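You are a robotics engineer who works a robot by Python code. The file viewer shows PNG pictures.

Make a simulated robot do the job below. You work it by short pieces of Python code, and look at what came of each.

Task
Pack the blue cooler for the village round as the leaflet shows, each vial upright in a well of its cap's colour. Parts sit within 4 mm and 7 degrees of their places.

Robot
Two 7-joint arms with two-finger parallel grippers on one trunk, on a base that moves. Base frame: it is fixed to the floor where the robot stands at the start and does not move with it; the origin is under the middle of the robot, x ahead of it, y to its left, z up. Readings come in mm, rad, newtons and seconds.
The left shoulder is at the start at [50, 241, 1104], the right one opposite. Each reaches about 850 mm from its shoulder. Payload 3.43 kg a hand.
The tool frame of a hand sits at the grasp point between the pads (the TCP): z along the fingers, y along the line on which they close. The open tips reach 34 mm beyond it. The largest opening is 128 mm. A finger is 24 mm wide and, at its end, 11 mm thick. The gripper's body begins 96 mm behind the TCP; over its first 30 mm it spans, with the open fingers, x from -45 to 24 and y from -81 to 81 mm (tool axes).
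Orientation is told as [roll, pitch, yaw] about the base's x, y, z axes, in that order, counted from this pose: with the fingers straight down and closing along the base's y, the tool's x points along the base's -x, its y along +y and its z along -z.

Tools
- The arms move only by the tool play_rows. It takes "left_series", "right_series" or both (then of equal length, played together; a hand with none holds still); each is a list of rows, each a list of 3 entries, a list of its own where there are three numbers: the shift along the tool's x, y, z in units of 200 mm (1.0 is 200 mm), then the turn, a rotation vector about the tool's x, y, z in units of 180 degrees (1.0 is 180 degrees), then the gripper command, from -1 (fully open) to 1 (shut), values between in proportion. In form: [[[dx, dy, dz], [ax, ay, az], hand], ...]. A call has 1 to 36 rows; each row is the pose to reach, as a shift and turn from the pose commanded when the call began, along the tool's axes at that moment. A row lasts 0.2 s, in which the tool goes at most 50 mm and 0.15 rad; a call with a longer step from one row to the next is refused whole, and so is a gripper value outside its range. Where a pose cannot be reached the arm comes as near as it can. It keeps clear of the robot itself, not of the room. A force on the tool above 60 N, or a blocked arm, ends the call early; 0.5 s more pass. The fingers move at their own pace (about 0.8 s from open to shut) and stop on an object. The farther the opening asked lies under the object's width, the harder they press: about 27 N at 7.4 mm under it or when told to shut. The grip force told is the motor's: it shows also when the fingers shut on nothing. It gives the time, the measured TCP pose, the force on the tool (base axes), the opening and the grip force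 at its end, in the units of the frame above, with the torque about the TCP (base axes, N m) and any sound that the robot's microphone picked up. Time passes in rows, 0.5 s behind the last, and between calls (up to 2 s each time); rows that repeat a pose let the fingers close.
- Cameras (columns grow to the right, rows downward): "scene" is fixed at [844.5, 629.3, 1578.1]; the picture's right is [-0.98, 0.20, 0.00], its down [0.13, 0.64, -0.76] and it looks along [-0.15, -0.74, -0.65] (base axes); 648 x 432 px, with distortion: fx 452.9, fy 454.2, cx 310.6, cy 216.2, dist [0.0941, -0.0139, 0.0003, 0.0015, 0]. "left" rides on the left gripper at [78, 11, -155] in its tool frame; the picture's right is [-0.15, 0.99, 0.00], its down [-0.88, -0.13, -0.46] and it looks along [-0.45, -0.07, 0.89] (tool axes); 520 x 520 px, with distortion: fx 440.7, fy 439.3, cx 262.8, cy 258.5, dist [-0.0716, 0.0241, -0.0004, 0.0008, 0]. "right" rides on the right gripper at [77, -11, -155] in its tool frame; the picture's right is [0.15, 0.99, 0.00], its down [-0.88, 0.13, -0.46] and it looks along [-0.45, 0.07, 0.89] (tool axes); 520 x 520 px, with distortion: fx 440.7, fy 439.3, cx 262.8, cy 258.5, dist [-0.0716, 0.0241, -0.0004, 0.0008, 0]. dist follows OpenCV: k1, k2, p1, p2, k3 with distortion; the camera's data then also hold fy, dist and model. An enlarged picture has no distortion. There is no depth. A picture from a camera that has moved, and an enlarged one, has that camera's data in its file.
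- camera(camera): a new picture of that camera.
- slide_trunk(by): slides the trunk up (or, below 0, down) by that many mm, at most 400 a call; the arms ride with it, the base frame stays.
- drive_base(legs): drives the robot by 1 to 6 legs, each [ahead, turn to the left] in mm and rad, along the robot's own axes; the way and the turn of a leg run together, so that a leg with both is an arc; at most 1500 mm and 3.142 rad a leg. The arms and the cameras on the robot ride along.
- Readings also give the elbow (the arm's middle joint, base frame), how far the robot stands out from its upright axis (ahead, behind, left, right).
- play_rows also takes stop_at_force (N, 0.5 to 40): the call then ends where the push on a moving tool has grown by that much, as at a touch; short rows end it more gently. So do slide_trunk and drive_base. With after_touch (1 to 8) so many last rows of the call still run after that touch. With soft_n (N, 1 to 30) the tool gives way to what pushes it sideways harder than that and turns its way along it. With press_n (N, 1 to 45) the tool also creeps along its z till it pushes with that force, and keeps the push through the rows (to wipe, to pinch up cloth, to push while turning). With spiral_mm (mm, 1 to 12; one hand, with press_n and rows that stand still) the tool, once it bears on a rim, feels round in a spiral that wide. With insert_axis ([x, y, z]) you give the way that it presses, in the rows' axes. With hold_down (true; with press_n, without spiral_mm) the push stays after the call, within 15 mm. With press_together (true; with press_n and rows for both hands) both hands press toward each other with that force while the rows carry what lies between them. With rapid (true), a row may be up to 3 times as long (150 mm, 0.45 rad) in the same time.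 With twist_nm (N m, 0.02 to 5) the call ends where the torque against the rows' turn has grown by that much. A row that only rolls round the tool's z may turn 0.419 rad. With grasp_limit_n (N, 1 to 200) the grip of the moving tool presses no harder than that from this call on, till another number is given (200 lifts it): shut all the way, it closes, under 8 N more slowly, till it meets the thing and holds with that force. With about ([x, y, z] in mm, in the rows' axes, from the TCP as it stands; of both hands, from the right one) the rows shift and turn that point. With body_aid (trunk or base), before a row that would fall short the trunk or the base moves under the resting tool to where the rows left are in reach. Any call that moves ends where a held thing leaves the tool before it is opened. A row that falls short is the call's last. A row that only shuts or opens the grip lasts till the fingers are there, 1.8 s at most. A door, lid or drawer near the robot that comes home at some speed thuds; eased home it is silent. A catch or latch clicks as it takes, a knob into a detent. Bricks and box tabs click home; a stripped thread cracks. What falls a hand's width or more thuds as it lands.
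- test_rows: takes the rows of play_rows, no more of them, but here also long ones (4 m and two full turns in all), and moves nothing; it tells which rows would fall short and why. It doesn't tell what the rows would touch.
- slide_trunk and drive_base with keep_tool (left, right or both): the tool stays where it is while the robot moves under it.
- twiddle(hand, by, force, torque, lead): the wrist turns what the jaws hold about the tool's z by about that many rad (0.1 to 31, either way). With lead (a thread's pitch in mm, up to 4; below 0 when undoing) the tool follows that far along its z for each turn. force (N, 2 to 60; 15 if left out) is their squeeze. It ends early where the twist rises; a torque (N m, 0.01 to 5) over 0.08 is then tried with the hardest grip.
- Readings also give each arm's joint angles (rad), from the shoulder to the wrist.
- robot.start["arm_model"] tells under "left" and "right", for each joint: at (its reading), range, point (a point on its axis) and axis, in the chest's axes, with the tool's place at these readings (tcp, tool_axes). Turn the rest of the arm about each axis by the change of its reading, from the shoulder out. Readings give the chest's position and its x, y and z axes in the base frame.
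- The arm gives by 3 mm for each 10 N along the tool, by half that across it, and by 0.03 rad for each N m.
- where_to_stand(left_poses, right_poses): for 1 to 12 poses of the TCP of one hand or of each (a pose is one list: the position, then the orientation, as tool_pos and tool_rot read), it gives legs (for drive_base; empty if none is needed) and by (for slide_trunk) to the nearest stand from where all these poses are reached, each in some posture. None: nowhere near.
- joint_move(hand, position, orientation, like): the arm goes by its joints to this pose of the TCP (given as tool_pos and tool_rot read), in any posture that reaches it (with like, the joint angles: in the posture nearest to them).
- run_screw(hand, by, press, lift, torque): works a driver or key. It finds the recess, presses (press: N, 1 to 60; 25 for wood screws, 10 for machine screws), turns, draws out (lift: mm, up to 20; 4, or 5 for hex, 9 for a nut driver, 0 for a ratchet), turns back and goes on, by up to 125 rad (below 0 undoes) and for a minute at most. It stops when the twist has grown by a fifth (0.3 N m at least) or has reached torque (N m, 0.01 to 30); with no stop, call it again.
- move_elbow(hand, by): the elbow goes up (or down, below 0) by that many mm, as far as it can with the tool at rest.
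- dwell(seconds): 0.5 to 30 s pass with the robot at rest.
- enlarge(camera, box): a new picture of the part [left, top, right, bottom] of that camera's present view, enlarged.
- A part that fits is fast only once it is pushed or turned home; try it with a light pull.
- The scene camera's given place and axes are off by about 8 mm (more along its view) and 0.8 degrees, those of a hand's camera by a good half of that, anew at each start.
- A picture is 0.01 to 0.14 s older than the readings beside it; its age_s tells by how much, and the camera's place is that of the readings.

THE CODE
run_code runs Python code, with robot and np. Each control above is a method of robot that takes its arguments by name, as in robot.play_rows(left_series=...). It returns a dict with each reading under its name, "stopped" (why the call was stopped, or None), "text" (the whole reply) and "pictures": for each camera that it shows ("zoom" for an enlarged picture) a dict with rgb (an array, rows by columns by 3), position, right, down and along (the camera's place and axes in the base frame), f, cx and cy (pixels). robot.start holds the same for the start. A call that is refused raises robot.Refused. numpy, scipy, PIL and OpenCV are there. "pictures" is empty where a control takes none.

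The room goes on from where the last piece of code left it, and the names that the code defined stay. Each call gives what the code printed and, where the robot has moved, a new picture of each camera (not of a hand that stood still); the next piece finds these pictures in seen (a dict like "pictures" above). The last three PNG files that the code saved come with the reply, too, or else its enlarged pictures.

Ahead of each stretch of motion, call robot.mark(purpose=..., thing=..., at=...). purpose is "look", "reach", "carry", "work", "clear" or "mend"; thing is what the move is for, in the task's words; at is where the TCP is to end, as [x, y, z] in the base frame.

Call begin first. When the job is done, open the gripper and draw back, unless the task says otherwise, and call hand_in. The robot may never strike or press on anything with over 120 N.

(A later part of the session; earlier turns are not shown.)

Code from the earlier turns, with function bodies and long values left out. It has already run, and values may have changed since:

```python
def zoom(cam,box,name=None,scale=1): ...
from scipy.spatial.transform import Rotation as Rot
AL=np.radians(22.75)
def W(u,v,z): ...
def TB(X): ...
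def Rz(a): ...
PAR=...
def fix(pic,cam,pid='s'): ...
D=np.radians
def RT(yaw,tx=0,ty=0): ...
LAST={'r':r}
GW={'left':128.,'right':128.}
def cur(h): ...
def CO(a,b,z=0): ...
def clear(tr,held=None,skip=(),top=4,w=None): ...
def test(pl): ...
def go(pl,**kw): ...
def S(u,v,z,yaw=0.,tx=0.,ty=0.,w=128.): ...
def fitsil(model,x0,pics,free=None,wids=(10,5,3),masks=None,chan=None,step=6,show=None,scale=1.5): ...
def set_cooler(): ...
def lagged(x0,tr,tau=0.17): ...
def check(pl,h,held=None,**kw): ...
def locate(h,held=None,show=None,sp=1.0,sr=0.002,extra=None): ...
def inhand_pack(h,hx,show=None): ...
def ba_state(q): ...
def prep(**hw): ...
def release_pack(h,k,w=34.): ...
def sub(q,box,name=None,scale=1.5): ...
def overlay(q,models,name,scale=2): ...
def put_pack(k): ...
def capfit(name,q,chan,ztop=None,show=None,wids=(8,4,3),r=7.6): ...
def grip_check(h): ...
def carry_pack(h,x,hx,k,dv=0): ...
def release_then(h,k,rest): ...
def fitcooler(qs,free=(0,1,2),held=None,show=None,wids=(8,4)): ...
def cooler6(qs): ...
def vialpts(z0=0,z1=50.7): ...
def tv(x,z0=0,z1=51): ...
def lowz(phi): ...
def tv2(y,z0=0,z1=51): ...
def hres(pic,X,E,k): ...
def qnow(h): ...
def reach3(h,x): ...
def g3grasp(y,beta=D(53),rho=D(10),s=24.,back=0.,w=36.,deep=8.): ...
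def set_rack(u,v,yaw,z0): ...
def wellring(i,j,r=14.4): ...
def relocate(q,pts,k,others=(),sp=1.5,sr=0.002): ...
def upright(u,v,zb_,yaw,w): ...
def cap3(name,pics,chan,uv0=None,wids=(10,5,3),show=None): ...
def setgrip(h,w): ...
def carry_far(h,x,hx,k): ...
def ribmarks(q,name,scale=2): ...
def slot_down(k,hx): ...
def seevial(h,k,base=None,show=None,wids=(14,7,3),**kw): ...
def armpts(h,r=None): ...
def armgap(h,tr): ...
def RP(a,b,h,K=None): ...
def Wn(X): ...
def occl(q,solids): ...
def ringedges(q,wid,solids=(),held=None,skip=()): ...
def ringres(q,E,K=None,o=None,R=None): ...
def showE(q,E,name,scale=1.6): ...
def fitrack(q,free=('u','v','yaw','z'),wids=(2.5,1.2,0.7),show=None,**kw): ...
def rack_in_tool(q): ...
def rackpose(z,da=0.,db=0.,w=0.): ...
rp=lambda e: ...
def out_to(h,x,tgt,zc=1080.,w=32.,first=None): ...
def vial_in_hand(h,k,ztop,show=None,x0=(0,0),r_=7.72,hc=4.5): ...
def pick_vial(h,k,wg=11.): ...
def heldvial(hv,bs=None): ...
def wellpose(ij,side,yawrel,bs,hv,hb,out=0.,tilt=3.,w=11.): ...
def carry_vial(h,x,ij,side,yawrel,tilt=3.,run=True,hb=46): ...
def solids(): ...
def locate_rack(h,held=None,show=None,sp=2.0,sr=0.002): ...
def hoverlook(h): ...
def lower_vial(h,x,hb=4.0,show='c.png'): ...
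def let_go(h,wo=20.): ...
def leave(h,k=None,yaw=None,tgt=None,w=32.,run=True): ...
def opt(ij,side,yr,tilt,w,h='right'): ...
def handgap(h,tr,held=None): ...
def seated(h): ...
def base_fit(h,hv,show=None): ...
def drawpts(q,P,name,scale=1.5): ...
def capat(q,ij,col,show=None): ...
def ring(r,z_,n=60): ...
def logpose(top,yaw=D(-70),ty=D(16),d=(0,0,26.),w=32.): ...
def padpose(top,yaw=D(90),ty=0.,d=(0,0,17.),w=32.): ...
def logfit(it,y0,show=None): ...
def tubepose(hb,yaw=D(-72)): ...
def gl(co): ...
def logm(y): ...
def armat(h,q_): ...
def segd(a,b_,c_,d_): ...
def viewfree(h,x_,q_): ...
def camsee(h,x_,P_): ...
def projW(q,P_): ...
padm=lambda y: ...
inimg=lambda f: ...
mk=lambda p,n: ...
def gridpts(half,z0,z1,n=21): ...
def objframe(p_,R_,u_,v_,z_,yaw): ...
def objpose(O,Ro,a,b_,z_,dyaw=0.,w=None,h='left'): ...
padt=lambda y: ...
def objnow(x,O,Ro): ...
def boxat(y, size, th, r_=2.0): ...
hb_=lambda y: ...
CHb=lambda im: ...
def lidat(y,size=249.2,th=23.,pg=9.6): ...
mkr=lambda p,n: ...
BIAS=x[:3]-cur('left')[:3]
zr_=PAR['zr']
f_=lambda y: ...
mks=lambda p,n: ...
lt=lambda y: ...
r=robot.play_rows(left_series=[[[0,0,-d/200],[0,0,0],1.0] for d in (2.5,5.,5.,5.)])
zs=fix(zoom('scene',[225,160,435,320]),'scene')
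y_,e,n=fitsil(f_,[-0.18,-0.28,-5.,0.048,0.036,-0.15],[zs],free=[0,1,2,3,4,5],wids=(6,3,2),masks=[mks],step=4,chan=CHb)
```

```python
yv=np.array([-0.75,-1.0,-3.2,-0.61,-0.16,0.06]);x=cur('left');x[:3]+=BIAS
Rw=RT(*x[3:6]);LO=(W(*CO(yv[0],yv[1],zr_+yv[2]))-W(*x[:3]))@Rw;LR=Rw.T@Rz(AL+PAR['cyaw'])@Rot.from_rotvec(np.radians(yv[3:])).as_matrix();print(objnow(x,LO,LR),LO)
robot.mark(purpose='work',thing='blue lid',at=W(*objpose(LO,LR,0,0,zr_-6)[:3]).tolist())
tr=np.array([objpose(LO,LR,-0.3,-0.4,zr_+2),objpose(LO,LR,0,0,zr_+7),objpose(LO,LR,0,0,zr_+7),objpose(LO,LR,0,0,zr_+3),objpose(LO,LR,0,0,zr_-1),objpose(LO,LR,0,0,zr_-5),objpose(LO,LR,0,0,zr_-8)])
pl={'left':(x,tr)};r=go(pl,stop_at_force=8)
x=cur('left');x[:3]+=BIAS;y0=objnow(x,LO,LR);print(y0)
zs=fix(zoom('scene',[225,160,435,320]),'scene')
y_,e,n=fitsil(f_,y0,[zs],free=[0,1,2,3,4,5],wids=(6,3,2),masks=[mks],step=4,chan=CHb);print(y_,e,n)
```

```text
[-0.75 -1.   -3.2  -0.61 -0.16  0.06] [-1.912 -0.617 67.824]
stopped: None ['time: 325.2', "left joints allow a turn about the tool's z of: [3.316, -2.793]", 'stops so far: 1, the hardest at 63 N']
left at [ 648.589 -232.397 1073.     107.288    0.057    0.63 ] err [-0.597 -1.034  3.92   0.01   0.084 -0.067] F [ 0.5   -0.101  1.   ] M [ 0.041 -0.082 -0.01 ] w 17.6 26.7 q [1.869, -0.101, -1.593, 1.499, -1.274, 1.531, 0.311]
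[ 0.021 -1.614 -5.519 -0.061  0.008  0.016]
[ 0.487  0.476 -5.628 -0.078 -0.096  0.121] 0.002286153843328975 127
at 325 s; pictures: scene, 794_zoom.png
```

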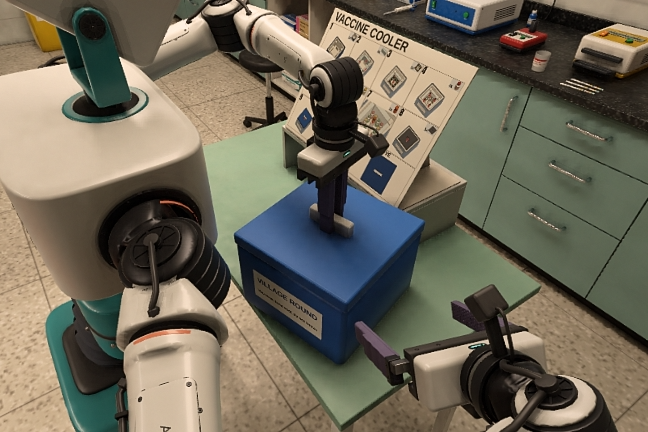

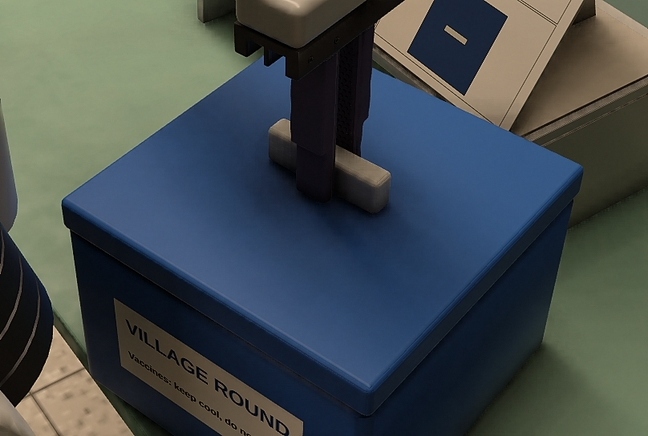

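```python
r=robot.play_rows(left_series=[[[0,0,0],[0,0,0],1.0]]*10,press_n=44);LAST['r']=r
print(r['stopped']);print('\n'.join(l for l in r['text'].split('\n') if not l.startswith(('right','chest','robot x','stands'))));print([k_ for k_ in r if not k_.startswith(('left','right'))])
zs=fix(zoom('scene',[225,160,435,320]),'scene')
y_,e,n=fitsil(f_,y_,[zs],free=[0,1,2,3,4,5],wids=(6,3,2),masks=[mks],step=4,chan=CHb);print(y_,e,n)
```

```text
None
time: 327.4
left_tool_pos: [688.0, 36.5, 1073.0]
left_tool_rot: [-0.002, 0.011, -0.872]
left_contact_force: [1.6, -0.9, 39.1]
left_mean force: [0.87, -0.48, 33.67]
left_moment: [-0.13, -0.37, -0.06]
left_grip_width: 17.6
left_grasp_force: 27.1
left_joint angles: [1.866, -0.105, -1.595, 1.491, -1.276, 1.532, 0.305]
left_elbow: [819.7, -236.2, 1307.4]
left joints allow a turn about the tool's z of: [3.316, -2.793]
trunk travel left (down, up): [-393.0, 8.0]
stops so far: 1, the hardest at 63 N
['stopped', 'text', 'time', 'trunk travel left (down, up)', 'robot x, y, heading', 'stands out', 'chest position', 'chest axes', 'stops so far', 'pictures']
[ 0.382  0.312 -5.794 -0.06  -0.052  0.085] 0.0021550255946181096 127
at 327 s; pictures: scene, 797_zoom.png
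```

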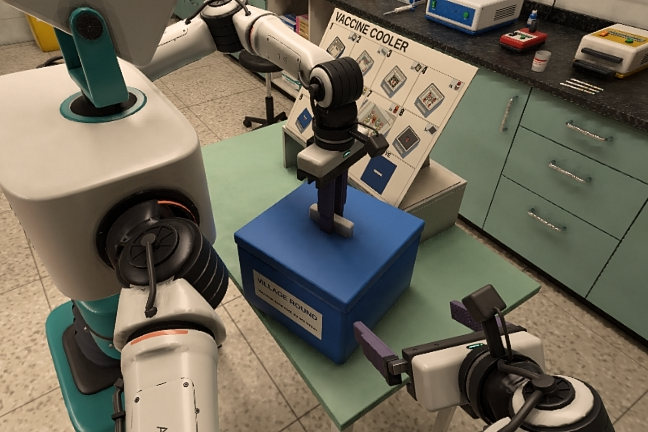

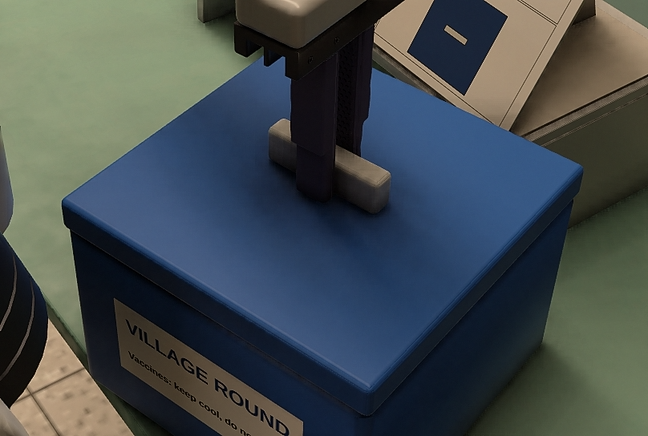

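```python
restL=S(670,-500,1160,D(95),0,0,128)
robot.mark(purpose='clear',thing='blue lid',at=W(*restL[:3]).tolist())
rows=[[[0,0,-d/200],[0,0,0],1.0] for d in (7.,13.,17.)]+[[[0,0,-17/200],[0,0,0],float(1-50/64)]]
r=robot.play_rows(left_series=rows);LAST['r']=r;GW['left']=50.
print(r['stopped'],r['left_tool_pos'],r['left_contact_force'],r['left_grip_width'],r['left_grasp_force'])
```

```text
None [683.2, 32.8, 1072.6] [-6.2, -4.1, 7.1] 48.4 0.0
at 329 s; pictures: scene, left
```

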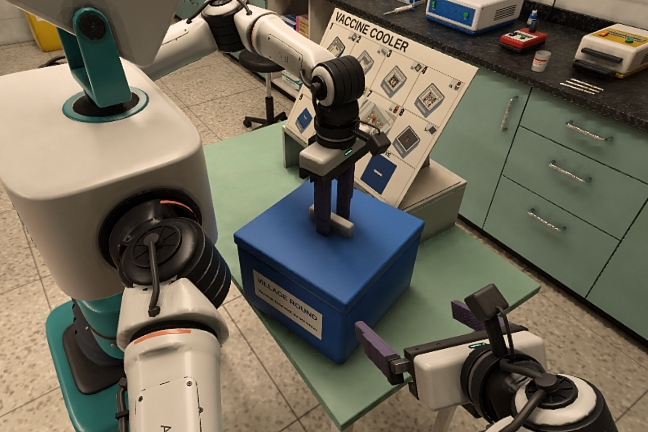

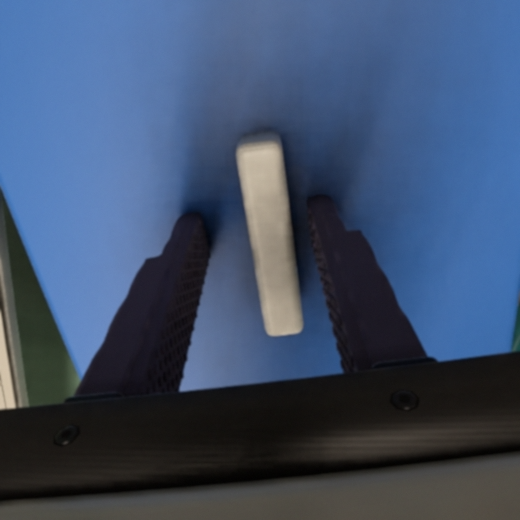

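```python
x=cur('left');x[:3]=TB(np.array([688.,36.5,1070.]));b=x.copy();b[2]=1150
pl=prep(left=(x,[(b,25,35),(restL,0,42)]));print(pl['left'][1][:4].round(1));test(pl);print(clear(lagged(*pl['left']),top=2))
r=go(pl)
zs=fix(zoom('scene',[215,160,445,375],'b.png',1.8),'scene');zs=fix(zoom('scene',[225,160,435,320]),'scene')
mks2=lambda p,n:(n[:,1]<0.3)&(p.min(1)>5)
y_,e,n=fitsil(f_,y_,[zs],free=[0,1,2,3,4,5],wids=(6,3,2),masks=[mks2],step=4,chan=CHb,show='a.png',scale=1.6);print(y_,e,n)
```

```text
[[ 648.6 -232.4 1077.8    1.9    0.     0.    50. ]
 [ 648.6 -232.4 1099.5    1.9    0.     0.    50. ]
 [ 648.6 -232.7 1129.9    1.9    0.     0.    50. ]
 [ 649.9 -249.2 1149.8    1.9    0.     0.    50. ]]
rows 12 | every row is in reach
[('padin', (51.6, 0, 'hand')), ('wallB', (67.3, 0, 'hand'))]
stopped: None ['time: 331.8', "left joints allow a turn about the tool's z of: [2.967, -3.665]", 'stops so far: 1, the hardest at 63 N']
left at [ 669.766 -500.223 1161.4     94.684   -0.401   -0.172] err [-0.234 -0.223  1.4   -0.316 -0.401 -0.172] F [ 0.583 -0.678 -0.9  ] M [-0.018  0.008 -0.01 ] w 127.9 0.0 q [1.976, 0.745, -1.41, 2.049, -1.087, 1.808, -0.113]
[ 1.458  0.492 -5.676 -0.034 -0.09   0.042] 0.005104945455855159 165
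at 332 s; pictures: scene, left, b.png, a.png
```

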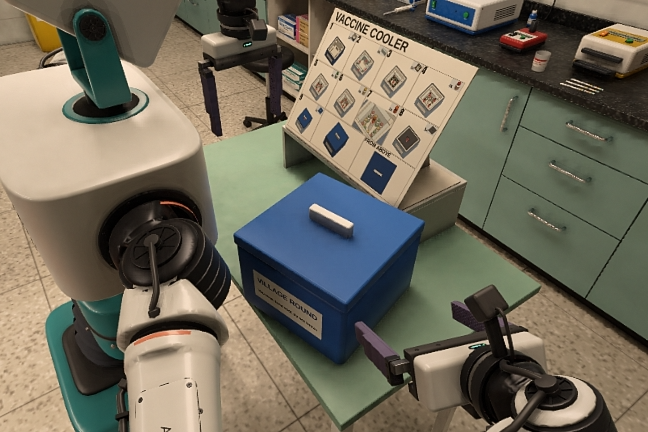

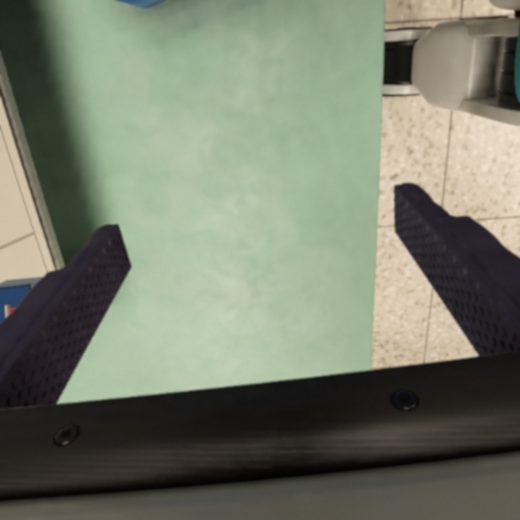

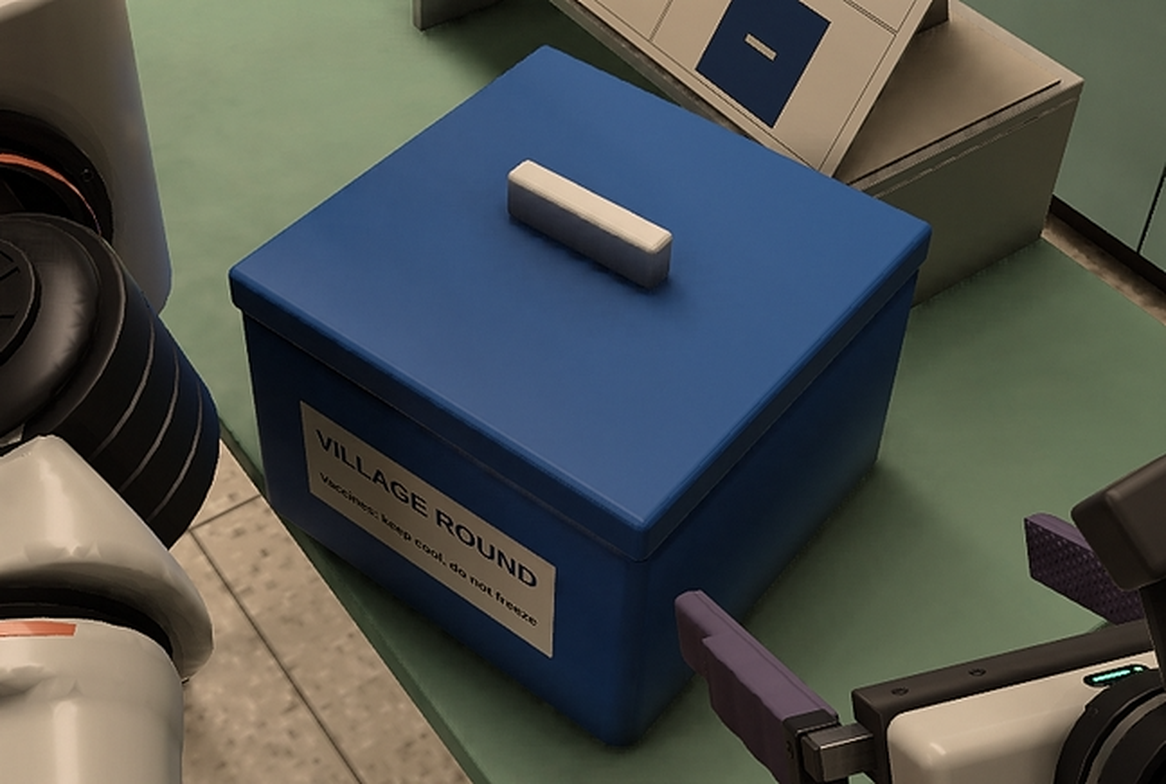

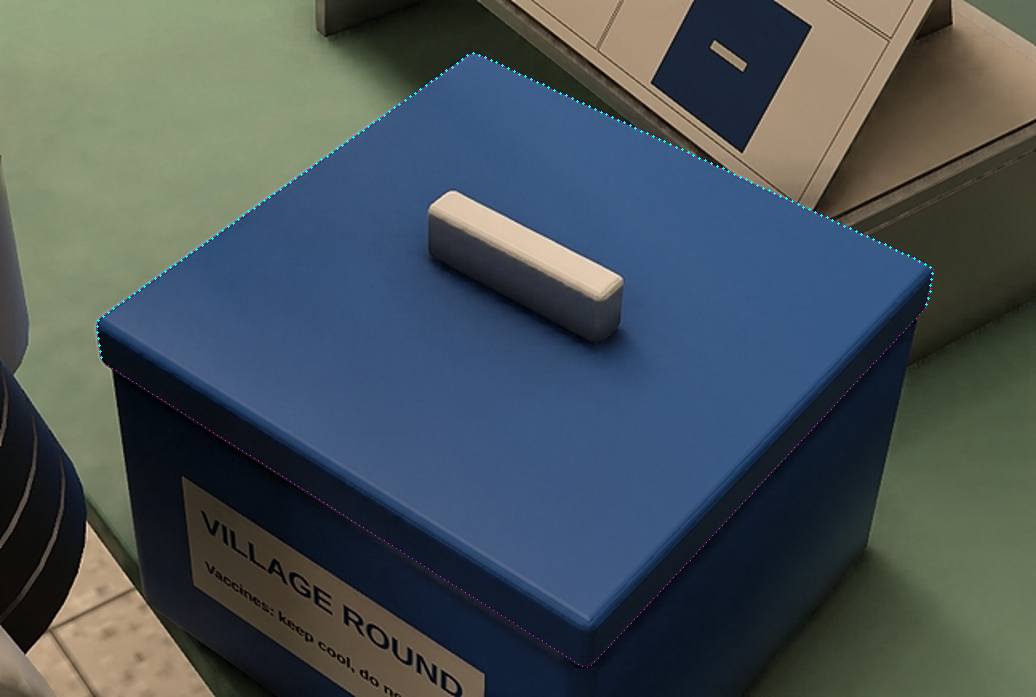

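Request:
hand_in()

```text
Handed in.
```

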